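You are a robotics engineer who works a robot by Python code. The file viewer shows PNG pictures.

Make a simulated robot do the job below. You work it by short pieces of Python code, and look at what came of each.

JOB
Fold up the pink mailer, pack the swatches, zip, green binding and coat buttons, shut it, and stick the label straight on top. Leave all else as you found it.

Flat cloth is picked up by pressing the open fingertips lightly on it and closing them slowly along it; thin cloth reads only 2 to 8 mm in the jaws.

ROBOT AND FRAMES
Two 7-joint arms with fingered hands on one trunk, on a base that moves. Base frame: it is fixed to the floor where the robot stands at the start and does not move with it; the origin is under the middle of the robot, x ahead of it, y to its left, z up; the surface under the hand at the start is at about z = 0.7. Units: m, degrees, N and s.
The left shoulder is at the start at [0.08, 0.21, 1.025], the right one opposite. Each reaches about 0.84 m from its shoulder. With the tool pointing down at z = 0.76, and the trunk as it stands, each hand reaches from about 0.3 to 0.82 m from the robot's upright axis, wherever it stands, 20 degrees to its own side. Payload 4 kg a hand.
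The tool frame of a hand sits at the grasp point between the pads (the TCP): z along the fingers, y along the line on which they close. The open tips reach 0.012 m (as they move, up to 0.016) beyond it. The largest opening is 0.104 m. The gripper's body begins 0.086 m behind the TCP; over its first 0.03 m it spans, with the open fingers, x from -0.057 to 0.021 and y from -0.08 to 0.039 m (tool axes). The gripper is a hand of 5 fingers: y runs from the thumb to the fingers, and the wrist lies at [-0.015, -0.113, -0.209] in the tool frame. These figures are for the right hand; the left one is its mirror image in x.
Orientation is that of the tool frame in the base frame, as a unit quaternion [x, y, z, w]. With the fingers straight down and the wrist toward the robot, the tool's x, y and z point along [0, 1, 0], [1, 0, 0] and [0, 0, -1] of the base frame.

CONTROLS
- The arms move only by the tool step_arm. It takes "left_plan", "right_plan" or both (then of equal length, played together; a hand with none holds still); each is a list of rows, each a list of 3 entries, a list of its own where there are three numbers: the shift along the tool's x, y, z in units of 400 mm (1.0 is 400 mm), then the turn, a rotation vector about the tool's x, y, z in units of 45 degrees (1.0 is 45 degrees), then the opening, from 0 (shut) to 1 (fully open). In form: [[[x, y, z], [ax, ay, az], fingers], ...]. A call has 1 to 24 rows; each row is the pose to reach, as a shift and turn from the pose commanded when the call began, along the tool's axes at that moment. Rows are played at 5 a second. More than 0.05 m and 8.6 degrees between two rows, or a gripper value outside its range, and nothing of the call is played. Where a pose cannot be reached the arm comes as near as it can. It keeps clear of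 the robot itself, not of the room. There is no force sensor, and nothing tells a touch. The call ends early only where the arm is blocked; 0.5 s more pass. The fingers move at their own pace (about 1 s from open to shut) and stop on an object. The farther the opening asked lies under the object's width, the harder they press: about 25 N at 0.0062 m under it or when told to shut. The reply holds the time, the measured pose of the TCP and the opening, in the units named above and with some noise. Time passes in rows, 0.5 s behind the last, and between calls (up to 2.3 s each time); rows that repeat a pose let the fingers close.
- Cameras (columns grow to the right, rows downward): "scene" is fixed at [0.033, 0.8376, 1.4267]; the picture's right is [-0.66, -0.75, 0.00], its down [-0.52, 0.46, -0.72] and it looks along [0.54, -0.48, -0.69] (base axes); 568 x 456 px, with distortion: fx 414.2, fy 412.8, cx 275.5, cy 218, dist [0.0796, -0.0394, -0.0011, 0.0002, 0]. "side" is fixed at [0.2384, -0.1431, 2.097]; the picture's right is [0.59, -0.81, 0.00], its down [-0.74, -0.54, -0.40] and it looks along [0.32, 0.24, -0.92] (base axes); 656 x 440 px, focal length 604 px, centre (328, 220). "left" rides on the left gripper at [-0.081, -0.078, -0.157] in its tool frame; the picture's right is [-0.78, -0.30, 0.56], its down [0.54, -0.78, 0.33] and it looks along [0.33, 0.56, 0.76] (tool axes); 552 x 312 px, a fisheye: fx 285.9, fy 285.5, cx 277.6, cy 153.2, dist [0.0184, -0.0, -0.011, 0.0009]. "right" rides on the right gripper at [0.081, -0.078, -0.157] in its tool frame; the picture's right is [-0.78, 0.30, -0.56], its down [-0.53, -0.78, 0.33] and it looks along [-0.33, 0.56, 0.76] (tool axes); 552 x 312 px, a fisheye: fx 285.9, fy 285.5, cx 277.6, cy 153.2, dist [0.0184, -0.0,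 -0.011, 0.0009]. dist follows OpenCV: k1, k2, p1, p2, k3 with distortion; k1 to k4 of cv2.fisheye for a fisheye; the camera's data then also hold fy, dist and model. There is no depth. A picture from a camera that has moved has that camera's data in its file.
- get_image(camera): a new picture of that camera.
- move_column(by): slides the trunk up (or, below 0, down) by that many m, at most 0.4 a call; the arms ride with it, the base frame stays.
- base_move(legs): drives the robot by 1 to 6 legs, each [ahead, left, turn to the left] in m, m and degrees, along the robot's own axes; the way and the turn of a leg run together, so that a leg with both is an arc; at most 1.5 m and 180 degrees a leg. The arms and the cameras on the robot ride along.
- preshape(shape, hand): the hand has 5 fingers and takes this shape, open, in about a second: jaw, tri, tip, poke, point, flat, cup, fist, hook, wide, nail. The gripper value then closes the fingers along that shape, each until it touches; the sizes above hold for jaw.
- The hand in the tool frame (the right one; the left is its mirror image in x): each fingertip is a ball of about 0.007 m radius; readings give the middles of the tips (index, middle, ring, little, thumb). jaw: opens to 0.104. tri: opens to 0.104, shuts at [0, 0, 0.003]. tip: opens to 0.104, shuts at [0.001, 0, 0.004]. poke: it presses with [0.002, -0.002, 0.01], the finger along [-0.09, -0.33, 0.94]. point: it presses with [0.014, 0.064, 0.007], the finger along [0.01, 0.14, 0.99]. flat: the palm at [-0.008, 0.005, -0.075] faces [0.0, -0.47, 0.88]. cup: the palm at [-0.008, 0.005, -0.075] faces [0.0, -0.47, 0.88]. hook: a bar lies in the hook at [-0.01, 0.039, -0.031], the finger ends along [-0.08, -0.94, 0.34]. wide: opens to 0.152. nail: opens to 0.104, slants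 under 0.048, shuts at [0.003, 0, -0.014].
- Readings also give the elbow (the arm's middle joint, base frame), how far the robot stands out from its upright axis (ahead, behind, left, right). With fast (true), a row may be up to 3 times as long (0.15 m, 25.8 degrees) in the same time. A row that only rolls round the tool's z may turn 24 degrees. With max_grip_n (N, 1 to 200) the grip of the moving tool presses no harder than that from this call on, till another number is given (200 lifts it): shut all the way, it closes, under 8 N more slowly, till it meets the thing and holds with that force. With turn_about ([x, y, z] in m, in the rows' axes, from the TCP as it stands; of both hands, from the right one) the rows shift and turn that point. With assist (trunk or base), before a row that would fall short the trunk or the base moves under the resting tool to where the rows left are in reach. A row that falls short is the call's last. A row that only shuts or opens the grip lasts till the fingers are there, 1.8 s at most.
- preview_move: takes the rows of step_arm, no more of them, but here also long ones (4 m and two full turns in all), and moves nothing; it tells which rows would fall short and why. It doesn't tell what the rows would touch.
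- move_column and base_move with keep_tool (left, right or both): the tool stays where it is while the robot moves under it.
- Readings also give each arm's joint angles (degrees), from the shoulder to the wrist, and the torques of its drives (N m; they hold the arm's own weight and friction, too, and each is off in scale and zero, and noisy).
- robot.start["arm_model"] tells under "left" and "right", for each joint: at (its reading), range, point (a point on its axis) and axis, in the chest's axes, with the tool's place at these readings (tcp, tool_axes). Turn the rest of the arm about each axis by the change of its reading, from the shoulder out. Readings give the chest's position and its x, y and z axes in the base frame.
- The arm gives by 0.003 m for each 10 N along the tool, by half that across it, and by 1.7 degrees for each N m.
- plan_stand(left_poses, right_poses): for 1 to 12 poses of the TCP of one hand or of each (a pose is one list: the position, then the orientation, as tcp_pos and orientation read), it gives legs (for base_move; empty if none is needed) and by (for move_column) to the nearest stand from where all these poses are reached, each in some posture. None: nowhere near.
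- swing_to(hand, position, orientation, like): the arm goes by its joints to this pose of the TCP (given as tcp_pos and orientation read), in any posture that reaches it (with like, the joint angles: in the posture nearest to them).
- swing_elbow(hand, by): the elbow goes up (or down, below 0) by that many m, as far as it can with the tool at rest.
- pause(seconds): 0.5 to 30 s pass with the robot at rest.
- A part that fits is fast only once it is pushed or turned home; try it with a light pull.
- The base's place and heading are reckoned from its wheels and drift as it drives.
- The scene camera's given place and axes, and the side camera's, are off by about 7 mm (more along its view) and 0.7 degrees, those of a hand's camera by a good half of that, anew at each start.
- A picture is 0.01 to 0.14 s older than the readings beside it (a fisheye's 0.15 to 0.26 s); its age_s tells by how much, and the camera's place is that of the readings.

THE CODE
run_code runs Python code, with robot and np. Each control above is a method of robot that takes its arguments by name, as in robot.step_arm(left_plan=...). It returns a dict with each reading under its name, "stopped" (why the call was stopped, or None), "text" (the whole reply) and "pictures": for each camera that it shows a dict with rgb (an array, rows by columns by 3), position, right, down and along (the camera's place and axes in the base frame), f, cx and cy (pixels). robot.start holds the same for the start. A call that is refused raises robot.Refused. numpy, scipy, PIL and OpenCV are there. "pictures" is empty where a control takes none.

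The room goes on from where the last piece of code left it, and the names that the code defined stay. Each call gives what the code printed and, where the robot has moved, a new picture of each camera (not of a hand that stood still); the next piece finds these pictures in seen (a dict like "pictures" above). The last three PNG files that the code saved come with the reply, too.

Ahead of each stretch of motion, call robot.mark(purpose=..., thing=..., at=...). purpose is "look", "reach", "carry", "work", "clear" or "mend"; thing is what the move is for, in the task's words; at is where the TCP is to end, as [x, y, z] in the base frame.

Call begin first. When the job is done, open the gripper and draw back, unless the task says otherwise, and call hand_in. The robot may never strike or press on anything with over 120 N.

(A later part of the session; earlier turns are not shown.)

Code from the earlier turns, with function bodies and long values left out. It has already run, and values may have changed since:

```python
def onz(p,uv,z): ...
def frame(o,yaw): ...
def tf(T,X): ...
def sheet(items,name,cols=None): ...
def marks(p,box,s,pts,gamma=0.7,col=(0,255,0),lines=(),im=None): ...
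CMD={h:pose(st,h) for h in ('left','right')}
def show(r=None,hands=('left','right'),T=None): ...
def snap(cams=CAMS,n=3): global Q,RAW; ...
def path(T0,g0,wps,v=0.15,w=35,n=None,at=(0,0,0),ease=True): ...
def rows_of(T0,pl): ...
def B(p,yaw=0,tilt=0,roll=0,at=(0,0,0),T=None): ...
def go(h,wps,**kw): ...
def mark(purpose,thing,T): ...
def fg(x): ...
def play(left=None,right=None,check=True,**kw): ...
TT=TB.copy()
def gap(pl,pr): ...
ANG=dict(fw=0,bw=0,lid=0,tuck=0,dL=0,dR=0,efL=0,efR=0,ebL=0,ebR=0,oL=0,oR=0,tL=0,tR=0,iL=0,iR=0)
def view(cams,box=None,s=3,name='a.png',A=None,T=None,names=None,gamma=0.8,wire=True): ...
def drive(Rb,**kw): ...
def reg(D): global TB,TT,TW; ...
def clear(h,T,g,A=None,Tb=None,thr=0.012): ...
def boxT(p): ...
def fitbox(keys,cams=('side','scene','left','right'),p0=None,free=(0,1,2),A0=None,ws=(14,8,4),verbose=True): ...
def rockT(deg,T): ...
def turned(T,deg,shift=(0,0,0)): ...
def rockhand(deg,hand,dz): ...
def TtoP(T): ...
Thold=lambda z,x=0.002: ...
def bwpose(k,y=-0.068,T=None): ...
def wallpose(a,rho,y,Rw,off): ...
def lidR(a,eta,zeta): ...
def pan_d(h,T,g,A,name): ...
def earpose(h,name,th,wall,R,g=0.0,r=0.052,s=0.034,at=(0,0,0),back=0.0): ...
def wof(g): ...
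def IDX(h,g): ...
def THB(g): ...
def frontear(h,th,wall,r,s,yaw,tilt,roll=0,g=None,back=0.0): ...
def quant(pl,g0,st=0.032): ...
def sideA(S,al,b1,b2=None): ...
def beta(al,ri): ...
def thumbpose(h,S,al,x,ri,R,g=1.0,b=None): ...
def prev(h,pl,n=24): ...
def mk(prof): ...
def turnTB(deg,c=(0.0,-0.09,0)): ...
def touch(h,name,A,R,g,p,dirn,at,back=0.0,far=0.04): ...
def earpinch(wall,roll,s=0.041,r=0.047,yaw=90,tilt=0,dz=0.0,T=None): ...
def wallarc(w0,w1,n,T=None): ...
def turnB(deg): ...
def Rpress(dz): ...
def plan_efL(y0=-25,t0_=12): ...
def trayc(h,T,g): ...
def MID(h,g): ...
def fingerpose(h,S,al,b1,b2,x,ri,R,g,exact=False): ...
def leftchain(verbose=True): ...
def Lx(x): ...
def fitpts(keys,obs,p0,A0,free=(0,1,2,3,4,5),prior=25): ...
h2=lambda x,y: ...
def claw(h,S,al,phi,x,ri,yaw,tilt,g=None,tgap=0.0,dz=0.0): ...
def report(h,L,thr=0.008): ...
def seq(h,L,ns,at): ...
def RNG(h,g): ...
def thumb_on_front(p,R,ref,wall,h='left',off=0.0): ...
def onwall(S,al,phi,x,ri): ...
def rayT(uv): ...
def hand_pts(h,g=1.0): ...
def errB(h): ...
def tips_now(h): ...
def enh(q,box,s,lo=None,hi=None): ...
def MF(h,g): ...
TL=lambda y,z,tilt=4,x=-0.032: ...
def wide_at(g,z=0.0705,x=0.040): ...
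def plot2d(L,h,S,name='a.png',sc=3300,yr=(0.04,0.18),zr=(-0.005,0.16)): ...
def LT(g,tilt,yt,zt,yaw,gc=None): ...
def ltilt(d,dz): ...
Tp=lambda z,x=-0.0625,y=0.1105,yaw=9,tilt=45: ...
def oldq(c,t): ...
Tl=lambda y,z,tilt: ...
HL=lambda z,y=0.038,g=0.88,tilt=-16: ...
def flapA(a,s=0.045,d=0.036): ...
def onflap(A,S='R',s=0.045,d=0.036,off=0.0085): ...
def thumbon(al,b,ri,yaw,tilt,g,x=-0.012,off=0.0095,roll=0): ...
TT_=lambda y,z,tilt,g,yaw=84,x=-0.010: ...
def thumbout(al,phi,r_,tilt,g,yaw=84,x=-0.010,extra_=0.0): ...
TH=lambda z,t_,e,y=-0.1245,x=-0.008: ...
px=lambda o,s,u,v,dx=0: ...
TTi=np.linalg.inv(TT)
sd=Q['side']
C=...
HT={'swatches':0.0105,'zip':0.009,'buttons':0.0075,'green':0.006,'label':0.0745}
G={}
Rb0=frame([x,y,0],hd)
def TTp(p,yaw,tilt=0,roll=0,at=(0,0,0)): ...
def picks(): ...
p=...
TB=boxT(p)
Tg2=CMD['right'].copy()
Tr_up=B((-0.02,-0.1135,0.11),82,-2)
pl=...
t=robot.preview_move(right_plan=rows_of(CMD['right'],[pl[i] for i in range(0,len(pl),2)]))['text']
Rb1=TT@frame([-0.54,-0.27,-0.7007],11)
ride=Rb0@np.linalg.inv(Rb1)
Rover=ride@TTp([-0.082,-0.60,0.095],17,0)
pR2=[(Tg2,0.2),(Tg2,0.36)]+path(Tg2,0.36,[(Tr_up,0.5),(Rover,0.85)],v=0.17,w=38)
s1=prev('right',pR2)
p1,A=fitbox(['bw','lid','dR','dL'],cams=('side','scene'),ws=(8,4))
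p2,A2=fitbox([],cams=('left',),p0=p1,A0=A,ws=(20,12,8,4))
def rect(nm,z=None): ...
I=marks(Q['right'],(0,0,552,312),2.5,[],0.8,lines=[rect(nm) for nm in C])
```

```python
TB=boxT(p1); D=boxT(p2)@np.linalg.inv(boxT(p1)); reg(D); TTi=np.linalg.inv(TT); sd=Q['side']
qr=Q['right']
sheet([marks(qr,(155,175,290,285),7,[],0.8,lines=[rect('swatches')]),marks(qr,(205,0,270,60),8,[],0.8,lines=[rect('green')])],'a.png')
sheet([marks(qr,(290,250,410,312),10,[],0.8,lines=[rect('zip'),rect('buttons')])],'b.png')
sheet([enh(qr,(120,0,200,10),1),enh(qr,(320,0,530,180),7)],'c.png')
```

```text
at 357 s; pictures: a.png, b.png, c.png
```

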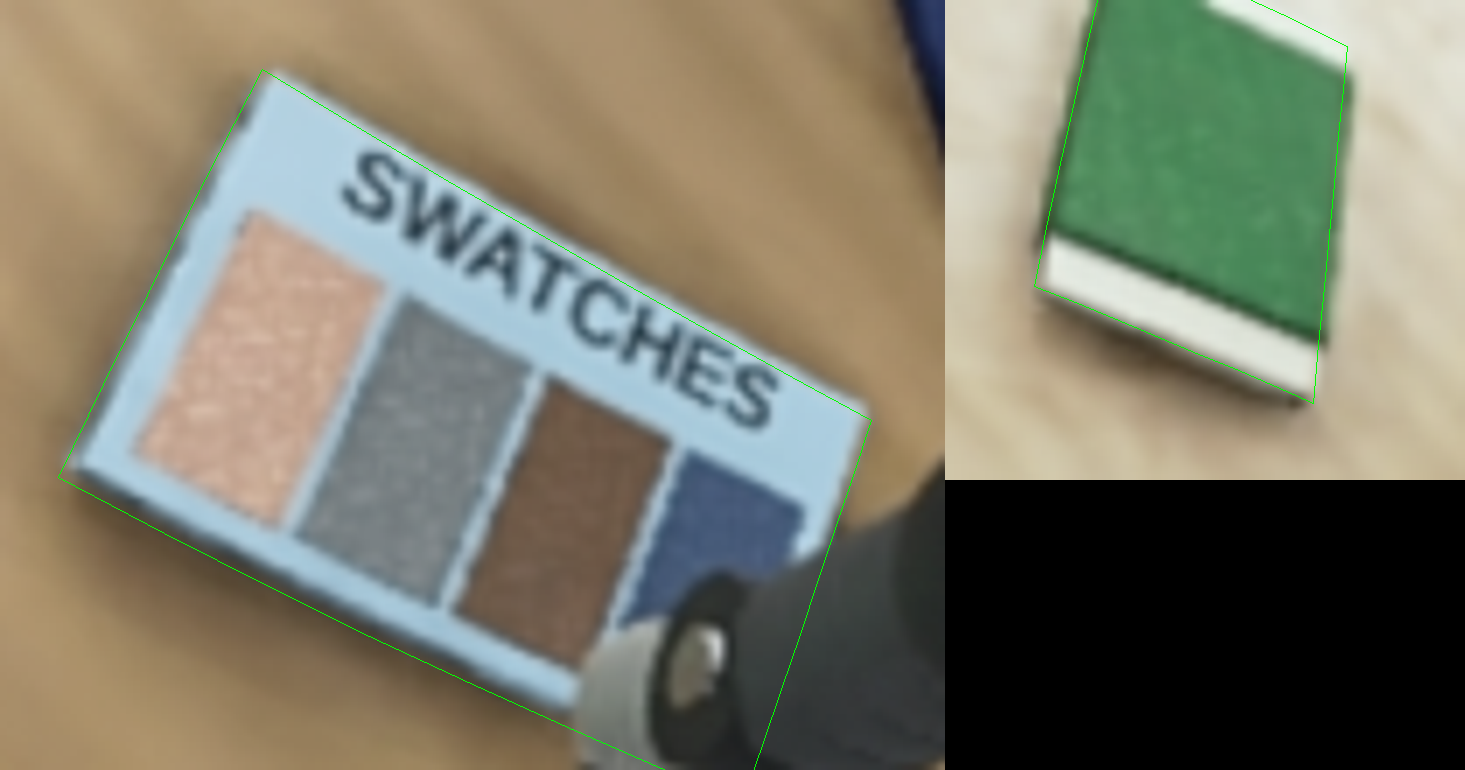

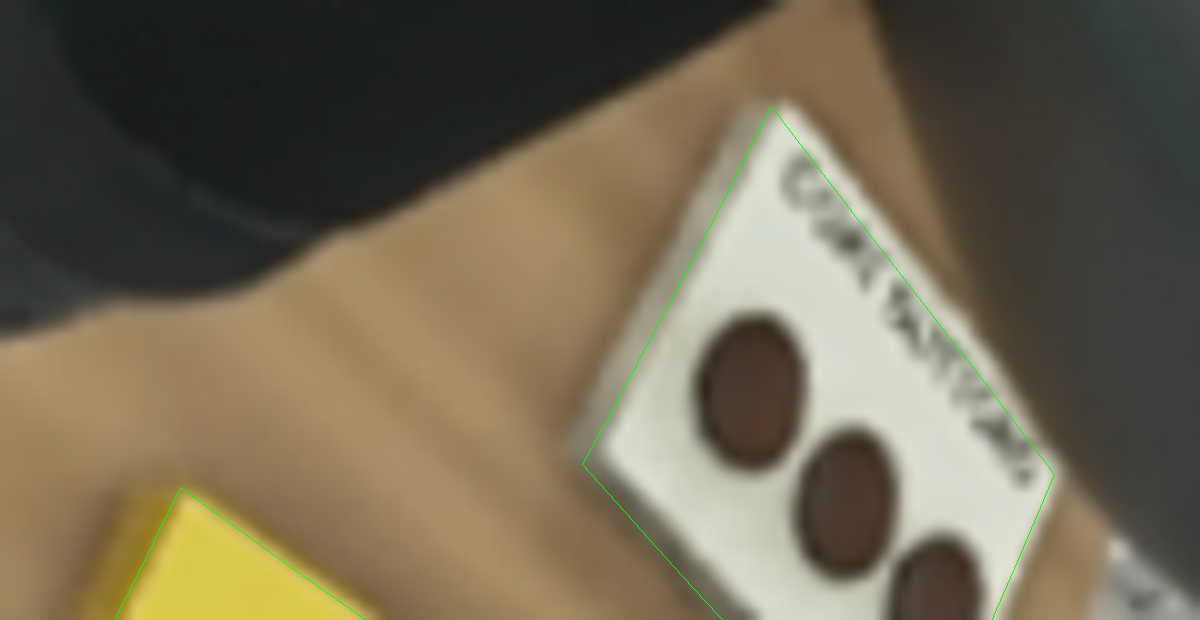

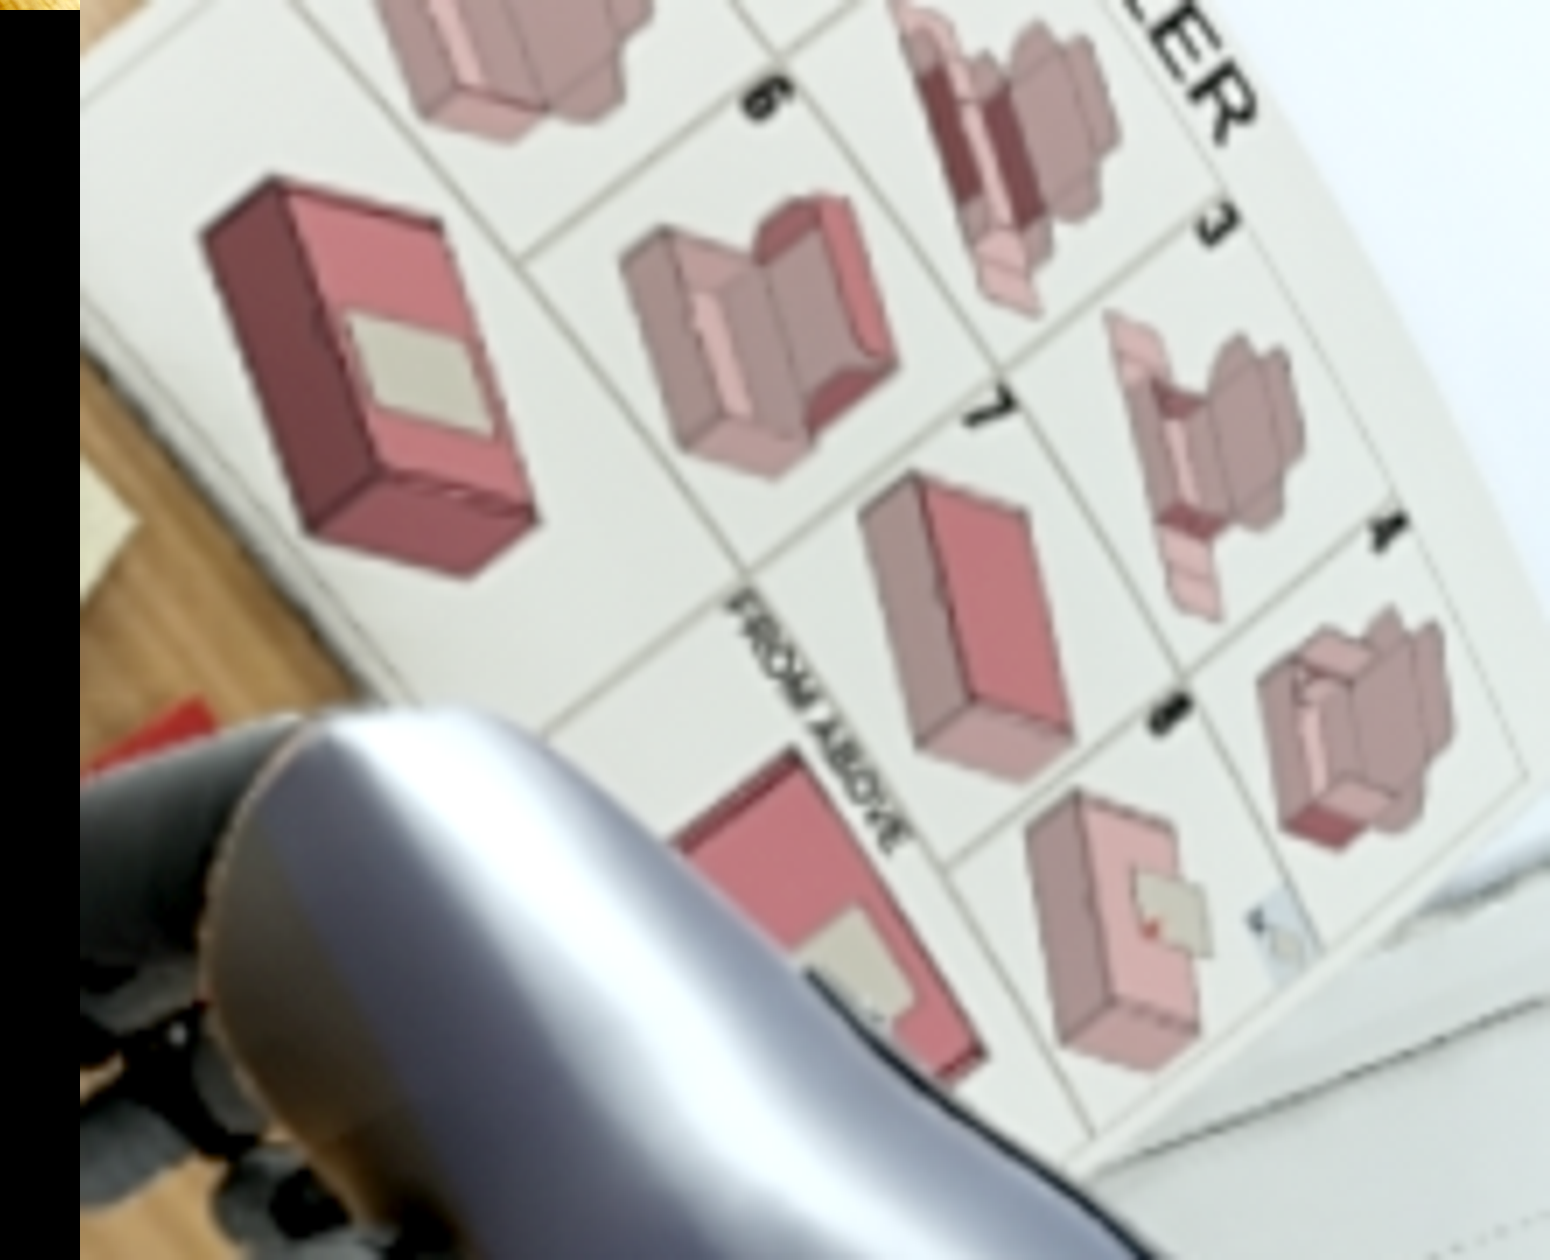

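```python
h='right'; AT=np.array([-0.003,0,0])
def pickpose(nm,yaw,z=0.0105,d=(0,0),tilt=1.0): c=G[nm]['c']; return TTp([c[0]+d[0],c[1]+d[1],z],yaw,tilt,at=AT)
def up(T,dz): T=T.copy(); T[2,3]+=dz; return T
Tk=pickpose('swatches',17,0.011,(0.001,0)); Tpl=B((0.0,0.0,0.0155),0,1.0,at=AT)
pin=go(h,[(up(Tk,0.04),0.77),(Tk,0.77)],v=0.10)+[(Tk,0.45)]
car=path(Tk,0.45,[(up(Tk,0.045),0.45),(B((-0.03,-0.36,0.118),7,1,at=AT),0.45),(B((-0.008,-0.12,0.122),1,1,at=AT),0.45),(B((0,-0.012,0.09),0,1,at=AT),0.45),(up(Tpl,0.025),0.45),(Tpl,0.45)],v=0.19)
print(len(pin),len(car),prev(h,pin+car),gap([(CMD['left'],0.6)],car),[c for c in (clear(h,T,0.6,thr=0.008) for T,g in car) if c])
mark('reach','swatches',Tk)
r=play(right=pin,max_grip_n=12); show(hands=[h]); print(r['right_fingertips'])
snap(cams=('right',)); sheet([enh(Q['right'],(150,80,400,312),4)],'a.png')
```

```text
7 21 every row is in reach (np.float64(0.038), 20, 7, 15) [{'floor': (2, '4'), 'table': (6, '4')}]
t 359.4 stopped None ["right joints allow a turn about the tool's z of: [0.0, 0.0]"]
  right tcp [-0.1084 -0.4945  0.0103] err mm [ 0.1  0.2 -0.7] deg 0.6 w 0.0552 q [ 104   85 -121  106   75  -24    1] tau [-0.4  8.6  3.8  0.5 -0.2  0.7 -0. ]
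[[0.0059, 0.032, 0.0036], [-0.0109, 0.0327, 0.0044], [-0.0281, 0.0311, 0.0], [-0.0429, 0.0337, -0.0111], [-0.0001, -0.0406, 0.0027]]
at 359 s; pictures: scene, right, side, a.png
```

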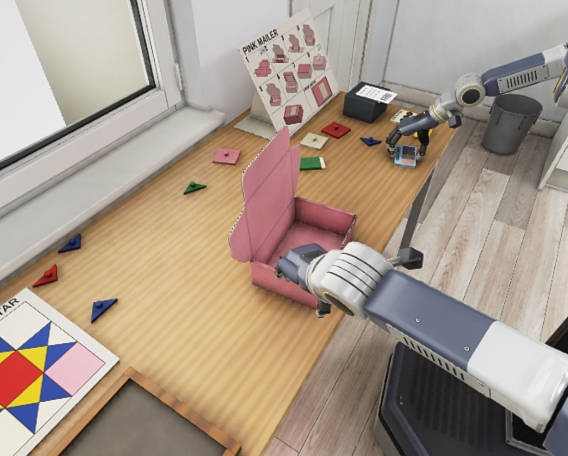

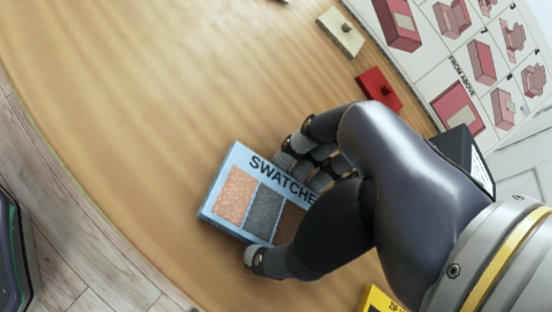

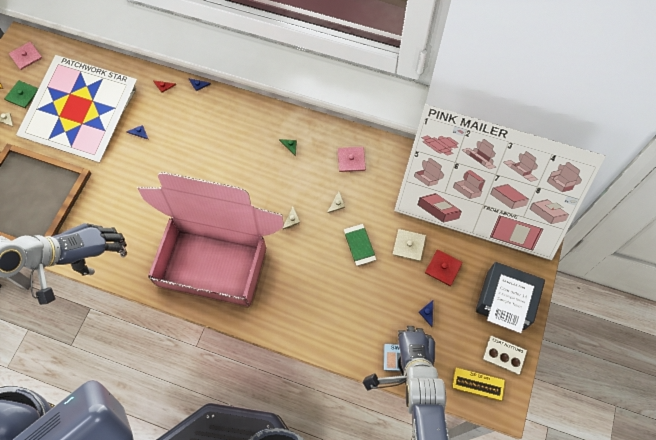

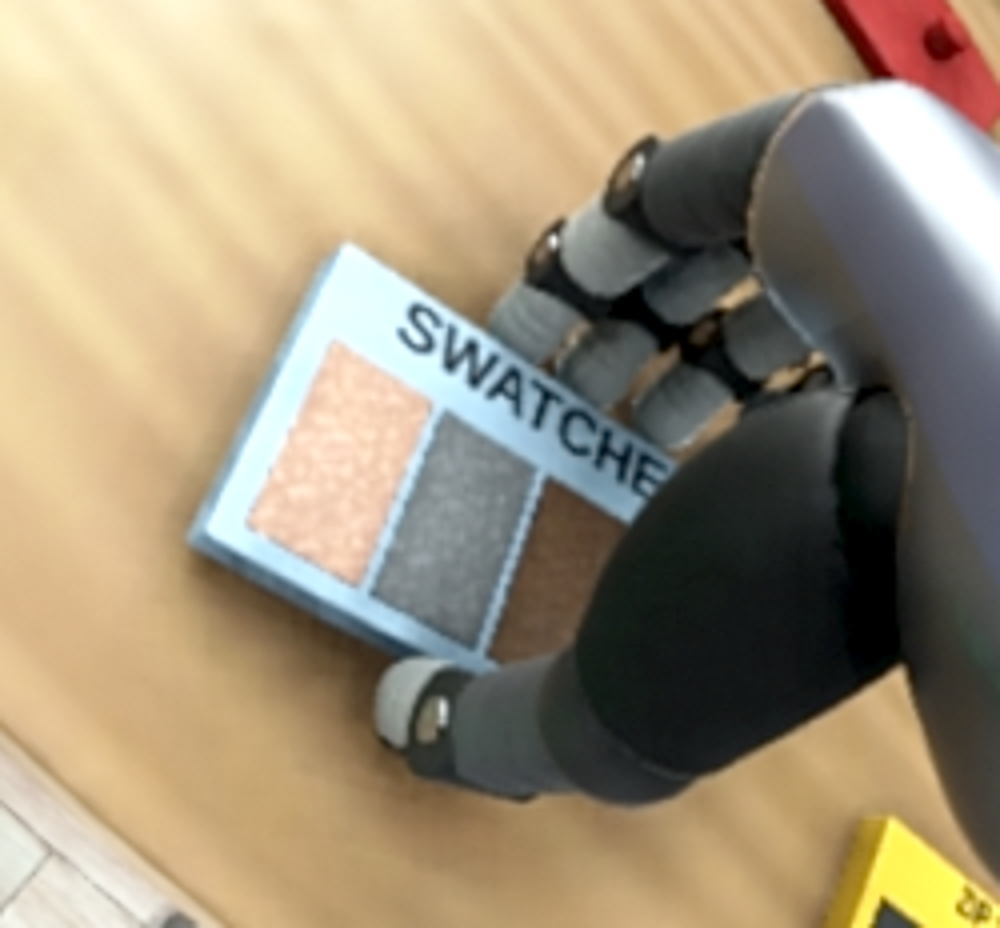

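```python
mark('carry','swatches',Tpl)
r=play(right=car); show(hands=[h]); print(r['right_fingertips'])
snap(); sheet([enh(Q['right'],(60,0,420,312),3),enh(Q['left'],(240,0,440,200),4)],'a.png')
```

```text
t 364.7 stopped None ["right joints allow a turn about the tool's z of: [90.0, -60.0]"]
  right tcp [-0.0024  0.0029  0.0168] err mm [-2.4 -0.1  1.3] deg 0.4 w 0.0504 q [   0   75 -103   78   38  -75   97] tau [ 0.  13.8  5.   0.8 -0.8 -0.2 -0. ]
[[0.0055, 0.0311, 0.0043], [-0.0112, 0.0306, 0.0044], [-0.0261, 0.0314, -0.0004], [-0.0432, 0.0266, -0.0121], [-0.0003, -0.0371, 0.0025]]
at 365 s; pictures: scene, right, side, a.png
```

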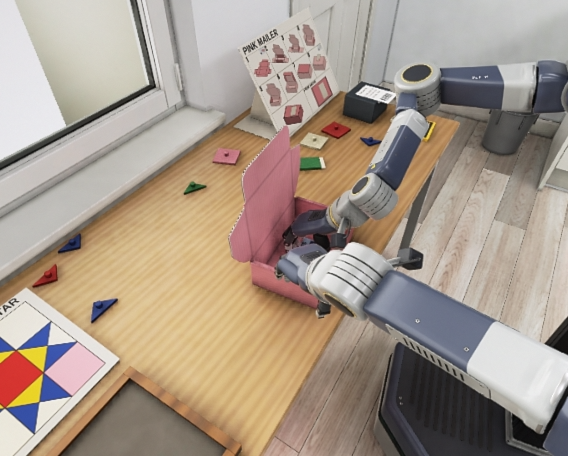

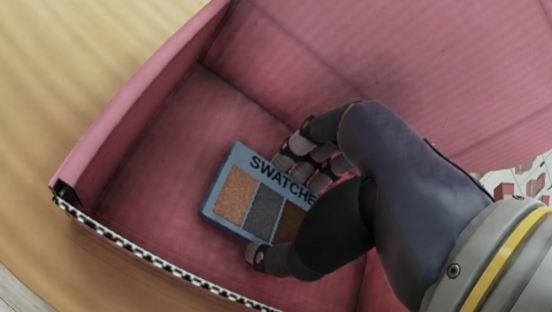

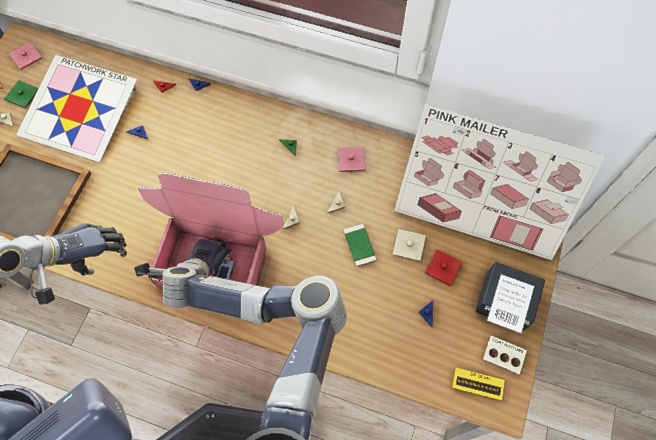

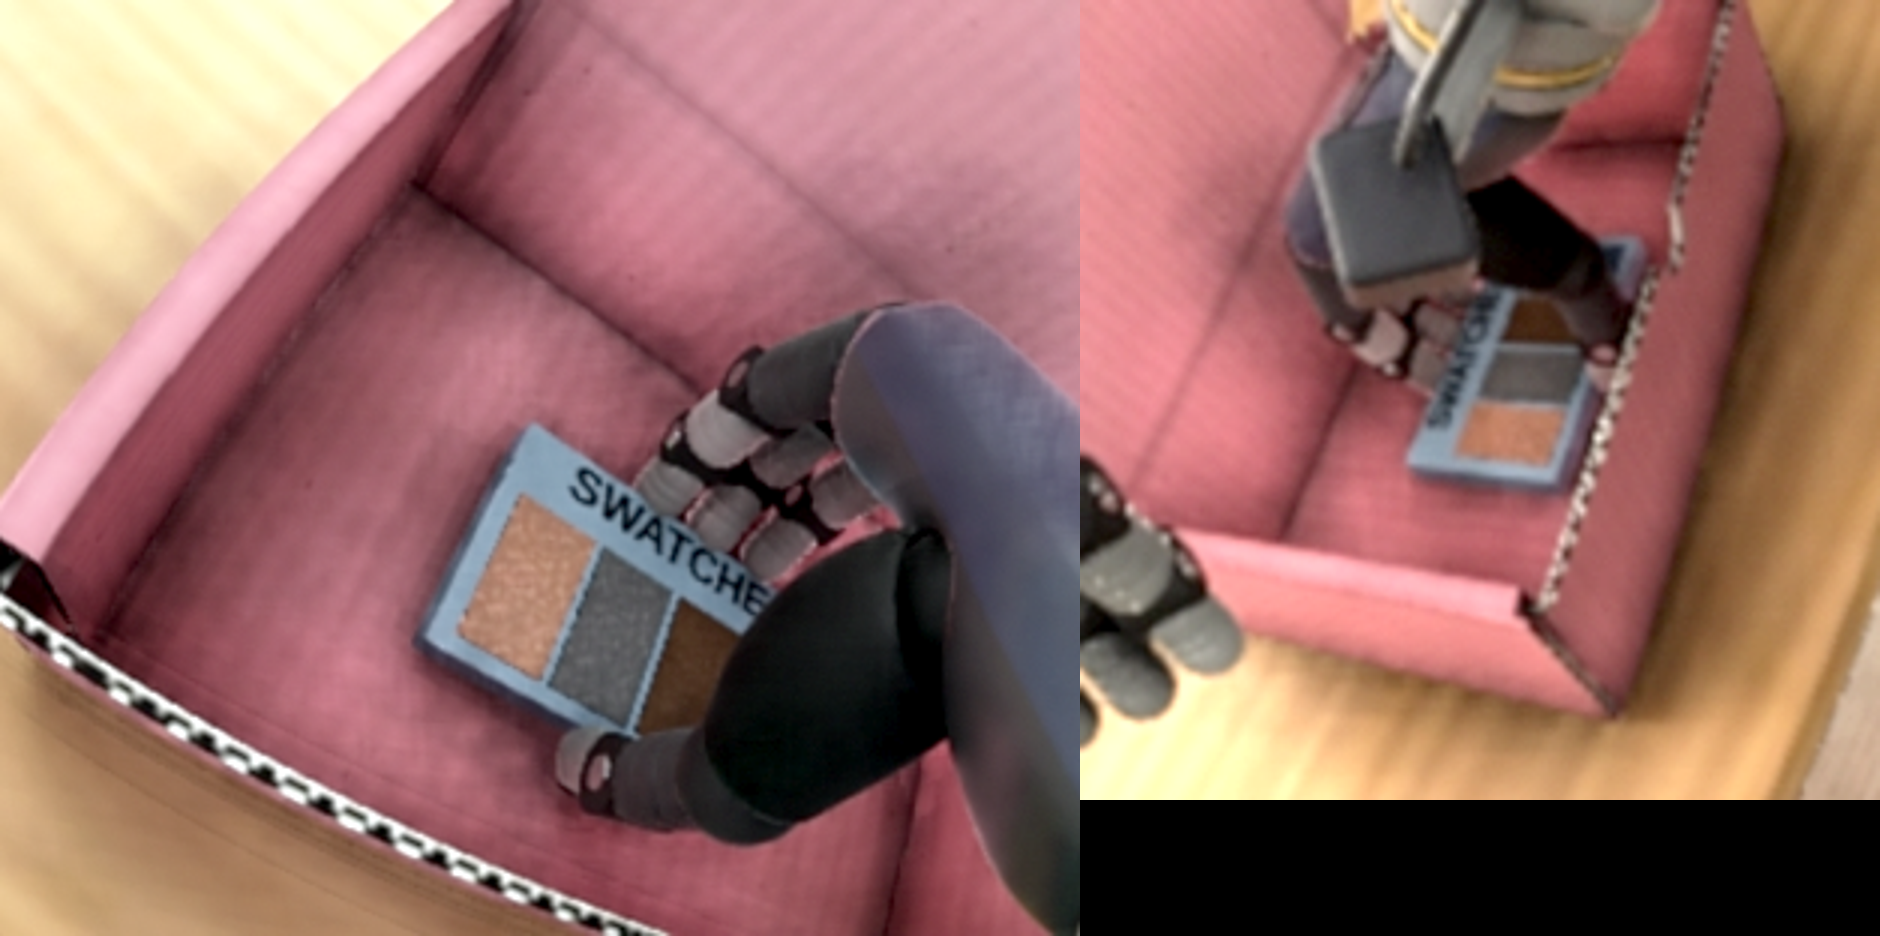

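```python
Tk=pickpose('zip',4.4,0.0105,(0.0015,0))
T1=up(Tpl,-0.002)
pl=[(T1,0.45),(T1,0.68)]+path(T1,0.68,[(up(Tpl,0.03),0.68),(B((-0.002,-0.015,0.095),0,1,at=AT),0.68),(B((-0.012,-0.13,0.118),0,1,at=AT),0.64),(TTp([-0.085,-0.62,0.11],4,1),0.6),(up(Tk,0.055),0.6)],v=0.2)
print(len(pl),prev(h,pl))
mark('clear','swatches',up(Tpl,0.08)); r=play(right=pl[:2+5])
mark('reach','zip',Tk); r=play(right=pl[7:]); show(hands=[h])
snap(); I=marks(Q['right'],(100,60,480,312),3.5,[],0.8,lines=[rect(nm,HT[nm]+0.002) for nm in ('zip','buttons')]+[rect('label')]); I.save('a.png')
sheet([enh(Q['left'],(240,0,440,200),4)],'b.png')
```

```text
25 every row is in reach
t 374.5 stopped None ["right joints allow a turn about the tool's z of: [230.0, -140.0]"]
  right tcp [-0.1351 -0.6626  0.0649] err mm [-1.9  0.3 -0.6] deg 0.2 w 0.0632 q [ 87  35 -24  86  45 -92 -45] tau [ 0.2 10.7  1.9  4.9  0.5  0.5 -0. ]
at 374 s; pictures: scene, right, side, a.png, b.png
```

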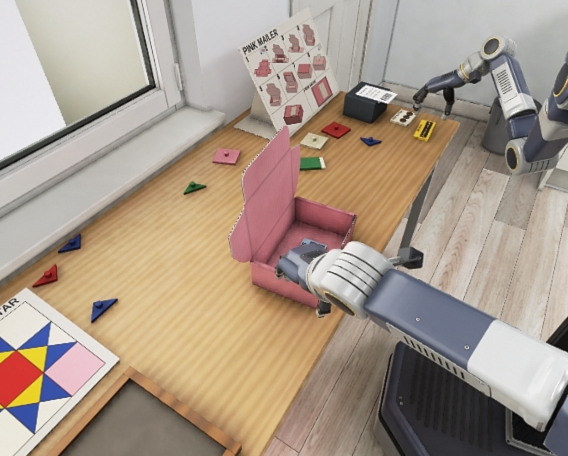

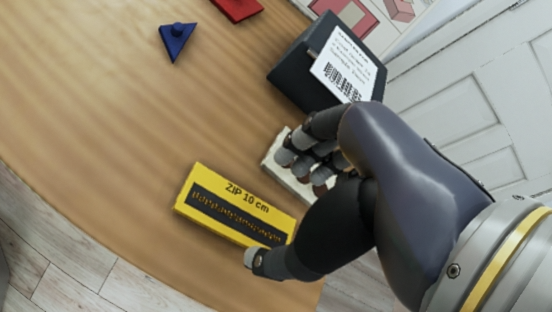

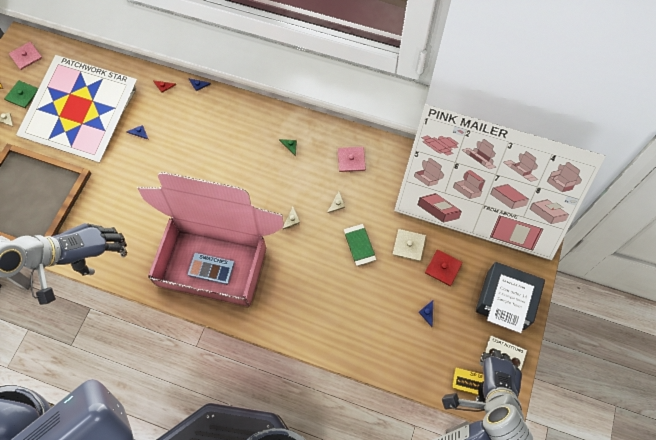

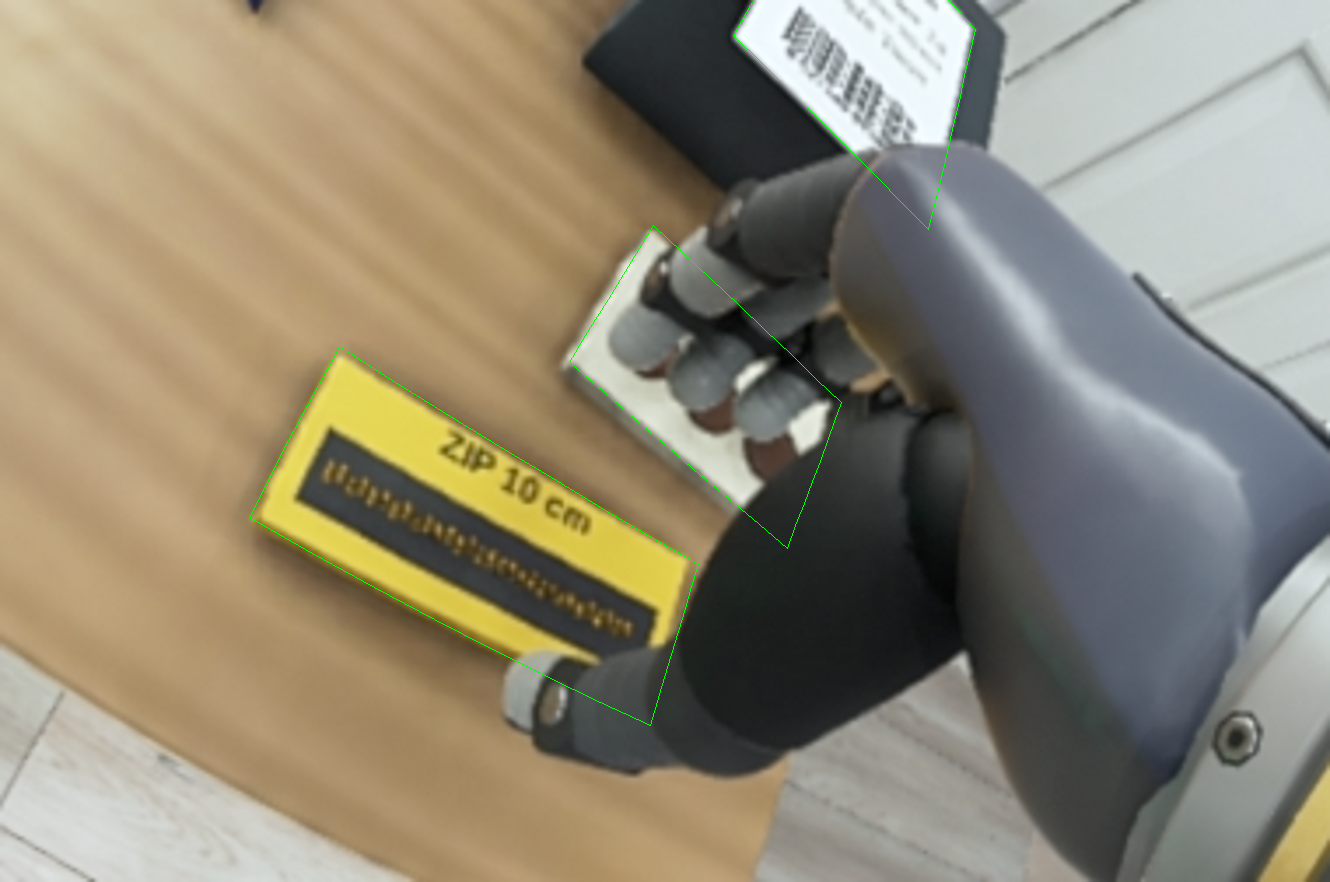

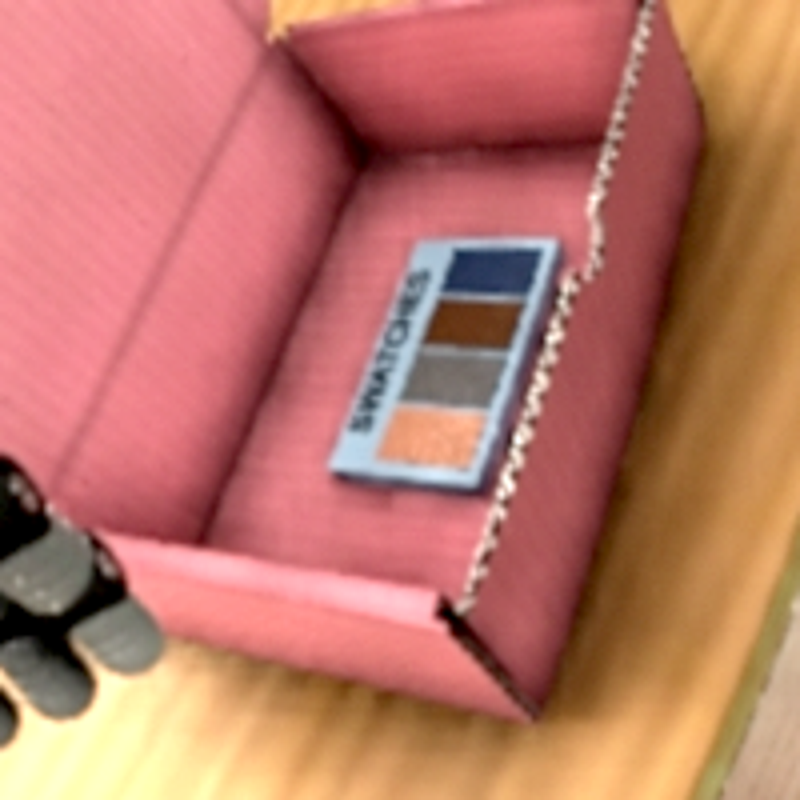

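```python
QL1=dict(Q['right'])
Tk=pickpose('zip',4.4,0.0105,(0.0015,0)); Tpl=B((0.0,0.0,0.0265),0,1.0,at=AT)
pin=go(h,[(Tk,0.6)],v=0.09)+[(Tk,0.33)]
mark('reach','zip',Tk)
r=play(right=pin); show(hands=[h]); t_=np.array(r['right_fingertips']); print(t_[:,1])
car=path(Tk,0.33,[(up(Tk,0.04),0.33),(TTp([-0.09,-0.62,0.105],5,1),0.33),(B((-0.012,-0.13,0.122),0,1,at=AT),0.33),(B((0,-0.012,0.092),0,1,at=AT),0.33),(up(Tpl,0.025),0.33),(Tpl,0.33)],v=0.21)
print(len(car),prev(h,car))
if 0.036<r['right_grip_width']<0.05:
    mark('carry','zip',Tpl); r=play(right=car); show(hands=[h])
snap(); sheet([enh(Q['right'],(60,0,420,312),3),enh(Q['left'],(240,0,440,200),4)],'a.png')
```

```text
t 376.9 stopped None ["right joints allow a turn about the tool's z of: [230.0, -130.0]"]
  right tcp [-0.1369 -0.6636  0.0112] err mm [-3.7 -0.6  0.7] deg 0.4 w 0.0401 q [ 88  29 -24  82  43 -86 -51] tau [-0.7  9.2  1.3  4.1  0.6  0.4  0. ]
[ 0.0257  0.0248  0.0243  0.0216 -0.0303]
23 every row is in reach
t 382.0 stopped None ["right joints allow a turn about the tool's z of: [90.0, -150.0]"]
  right tcp [-0.0027  0.0021  0.0287] err mm [-2.7 -0.9  2.2] deg 0.1 w 0.0373 q [ -8  43 -54  79   0 -88  64] tau [ 0.2 10.7  2.6  3.5 -0.6  0.3  0. ]
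at 382 s; pictures: scene, right, side, a.png
```

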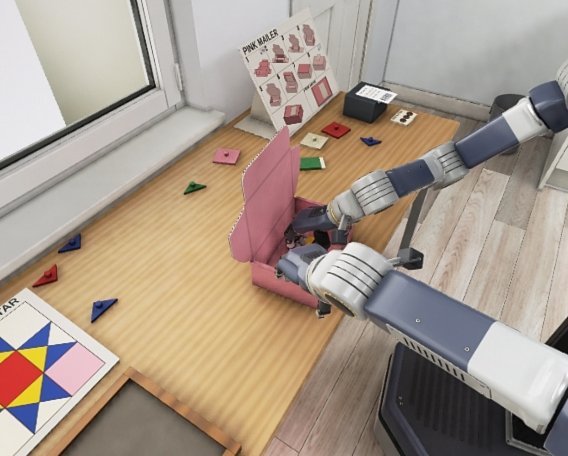

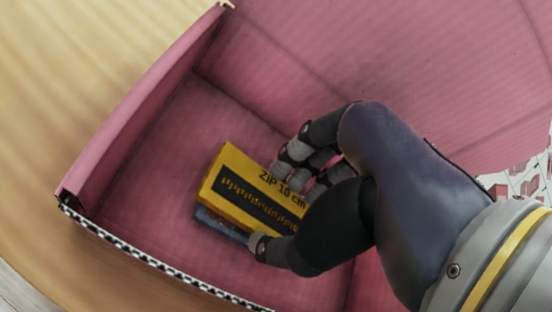

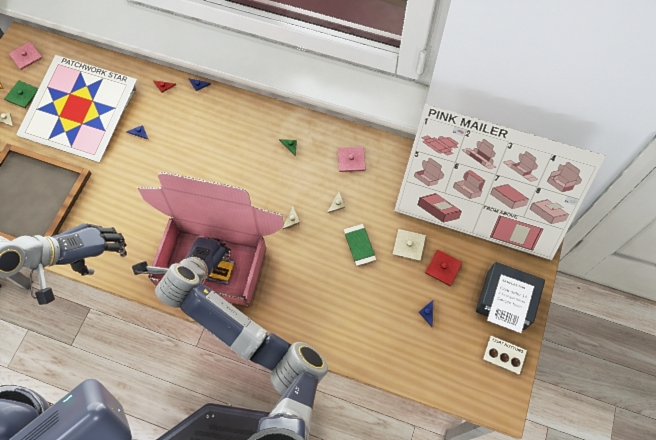

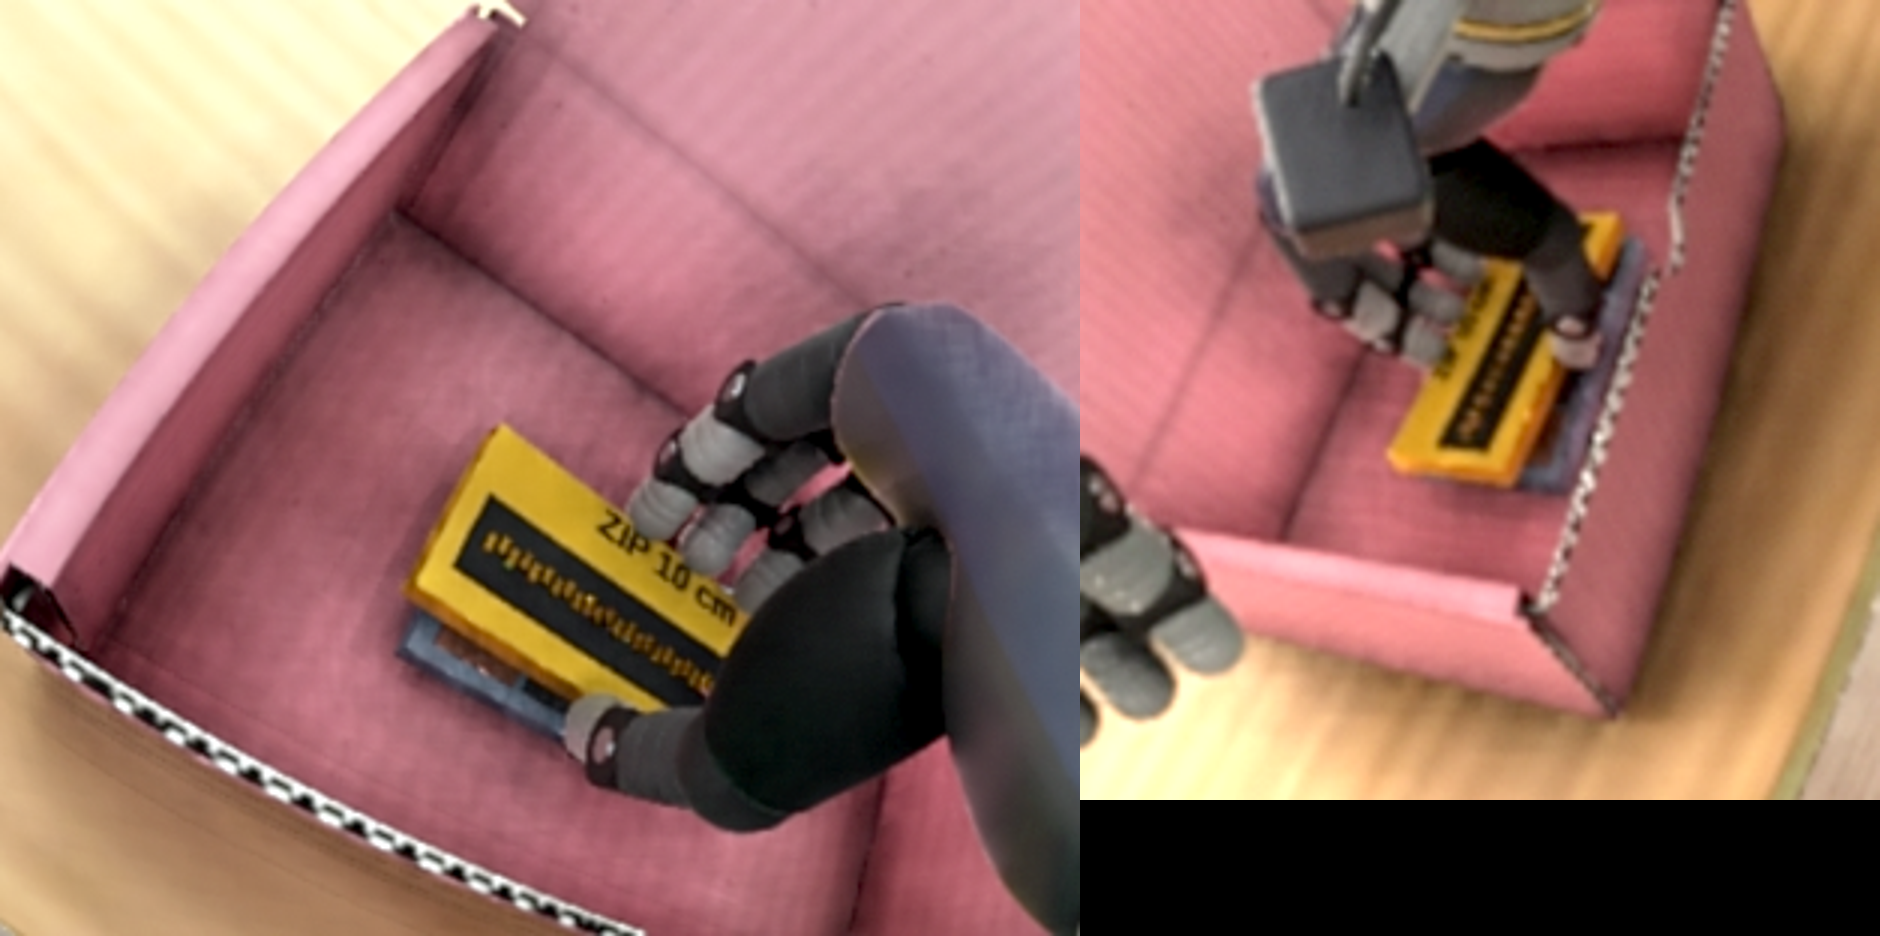

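```python
Tk=pickpose('green',-52.5,0.0105,(0.001,0))
T1=up(Tpl,-0.002)
pl=[(T1,0.33),(T1,0.58)]+path(T1,0.58,[(up(Tpl,0.03),0.58),(B((-0.004,-0.02,0.098),0,1,at=AT),0.58),(B((-0.012,-0.15,0.116),-12,1,at=AT),0.62),(B((0.03,-0.31,0.10),-38,1,at=AT),0.67),(up(Tk,0.05),0.67)],v=0.19,w=36)
print(len(pl),prev(h,pl),[c for c in (clear(h,T,g,thr=0.02) for T,g in pl[6:]) if c])
mark('clear','zip',up(Tpl,0.08)); r=play(right=pl[:6])
mark('reach','green binding',Tk); r=play(right=pl[6:]); show(hands=[h])
snap(); I=marks(Q['right'],(100,60,480,312),3.5,[],0.8,lines=[rect('green',0.007)]); I.save('a.png')
sheet([enh(Q['left'],(240,0,440,200),4)],'b.png')
```

```text
18 every row is in reach []
t 388.0 stopped None ["right joints allow a turn about the tool's z of: [50.0, -150.0]"]
  right tcp [ 0.137  -0.338   0.0616] err mm [-2.3 -0.3  1.1] deg 0.3 w 0.0701 q [ 16  51 -37  63  -8 -98  74] tau [-0.1 14.7  2.2  4.1 -0.8  0.2 -0. ]
at 388 s; pictures: scene, right, side, a.png, b.png
```

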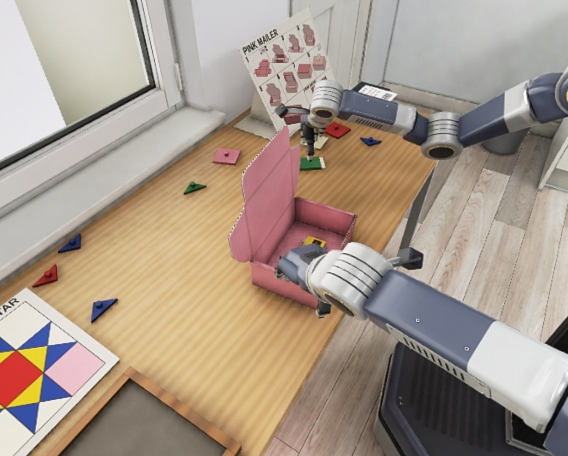

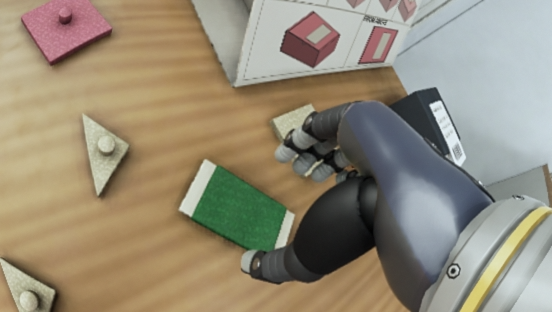

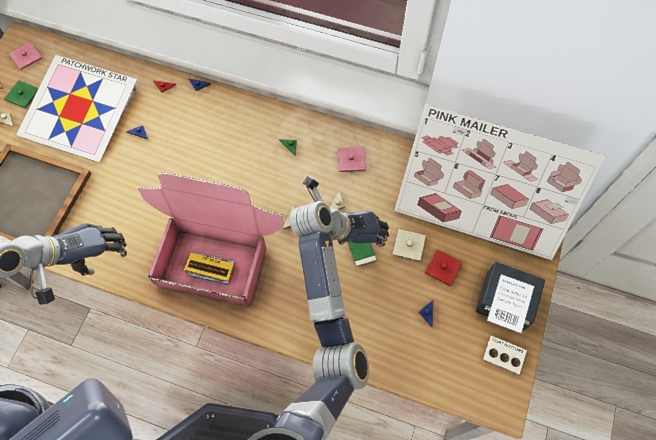

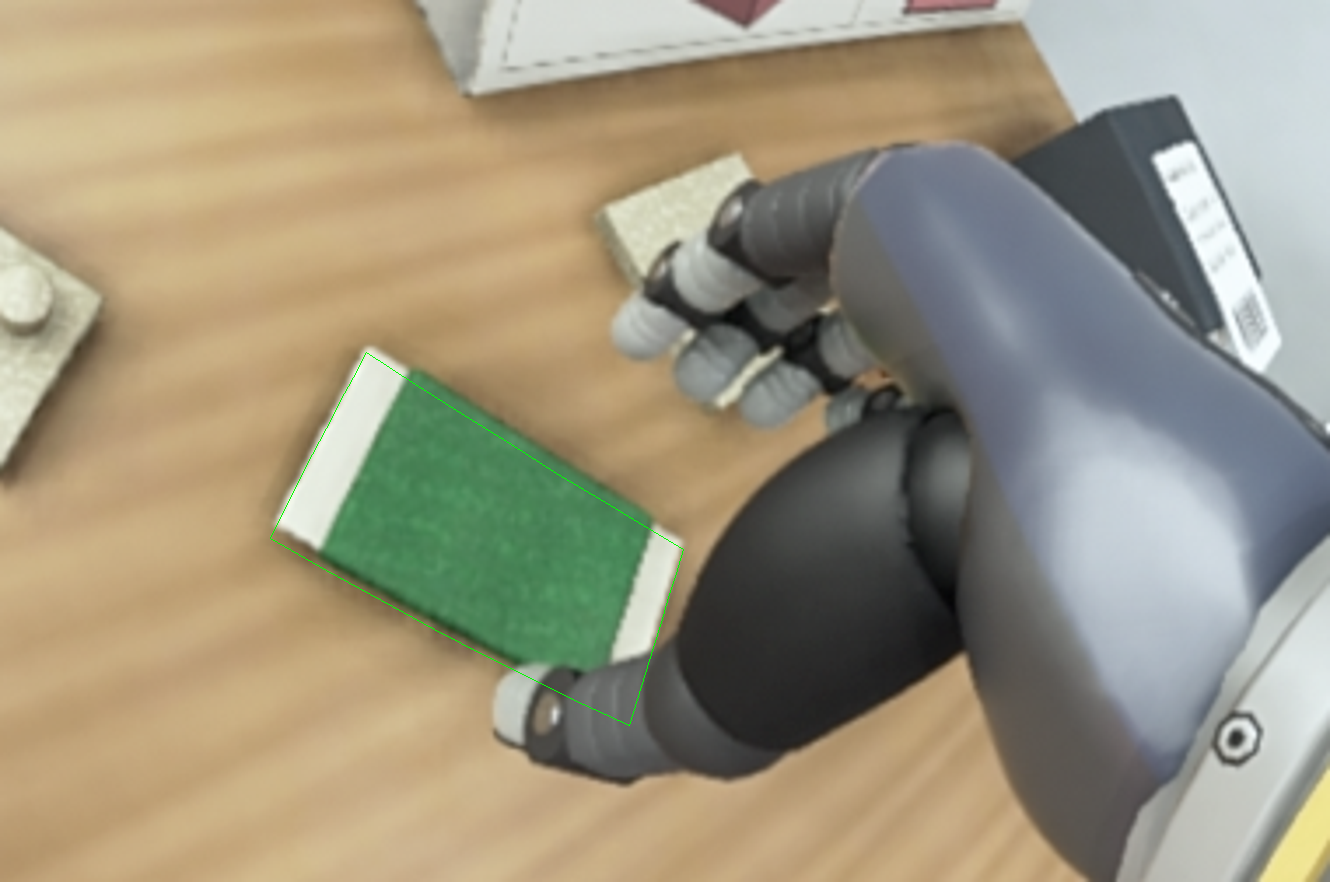

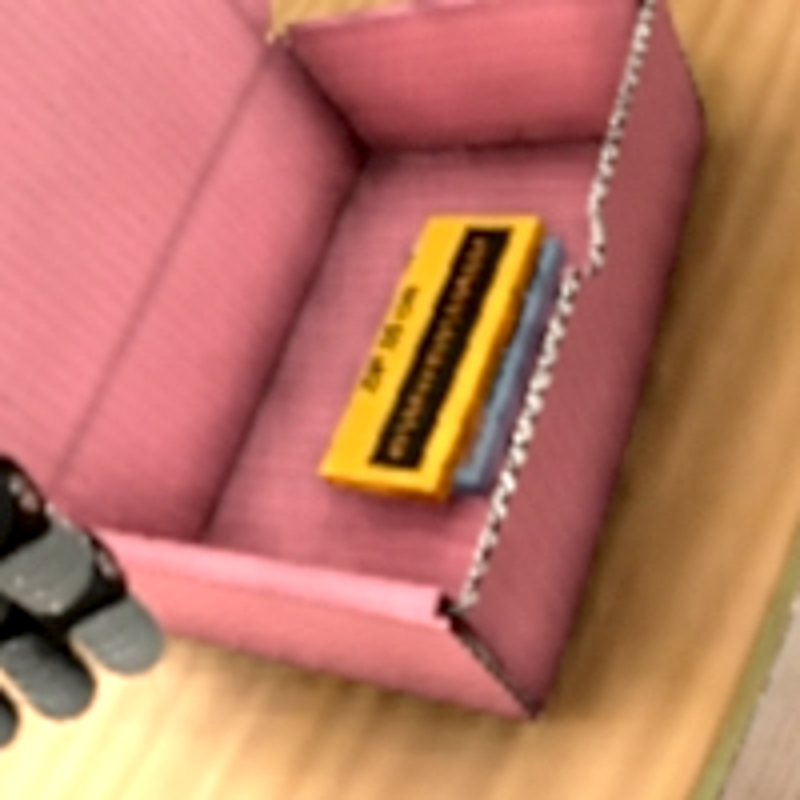

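```python
snap(); 
h='right'
Tk=pickpose('green',-52.5,0.0105,(0.001,0))
q=Q['right']
tips=[tf(Tk,p) for p in (THB(0.67),IDX(h,0.67),MID(h,0.67),RNG(h,0.67))]
im=marks(q,(0,0,552,312),3,tips,0.8,lines=[rect('green',0.008)])
im2=marks(Q['scene'],(0,0,568,456),2,[],0.8)
sheet([im],'a.png'); sheet([im2],'b.png'); sheet([marks(Q['side'],(0,0,656,440),2,[],0.8)],'c.png')
show()
```

```text
t 388.0 stopped None ["right joints allow a turn about the tool's z of: [50.0, -150.0]"]
  left tcp [-0.0797  0.1851  0.1506] err mm [ 0.7 -2.4 -1.3] deg 0.0 w 0.0628 q [ 81  95 -99 106 -64  43 144] tau [-0.3 10.1  5.6  0.6  0.3 -0.8  0. ]
  right tcp [ 0.137  -0.338   0.0616] err mm [-2.3 -0.3  1.1] deg 0.3 w 0.0701 q [ 16  51 -37  63  -8 -98  74] tau [-0.1 14.7  2.2  4.1 -0.8  0.2 -0. ]
at 388 s; pictures: a.png, b.png, c.png
```

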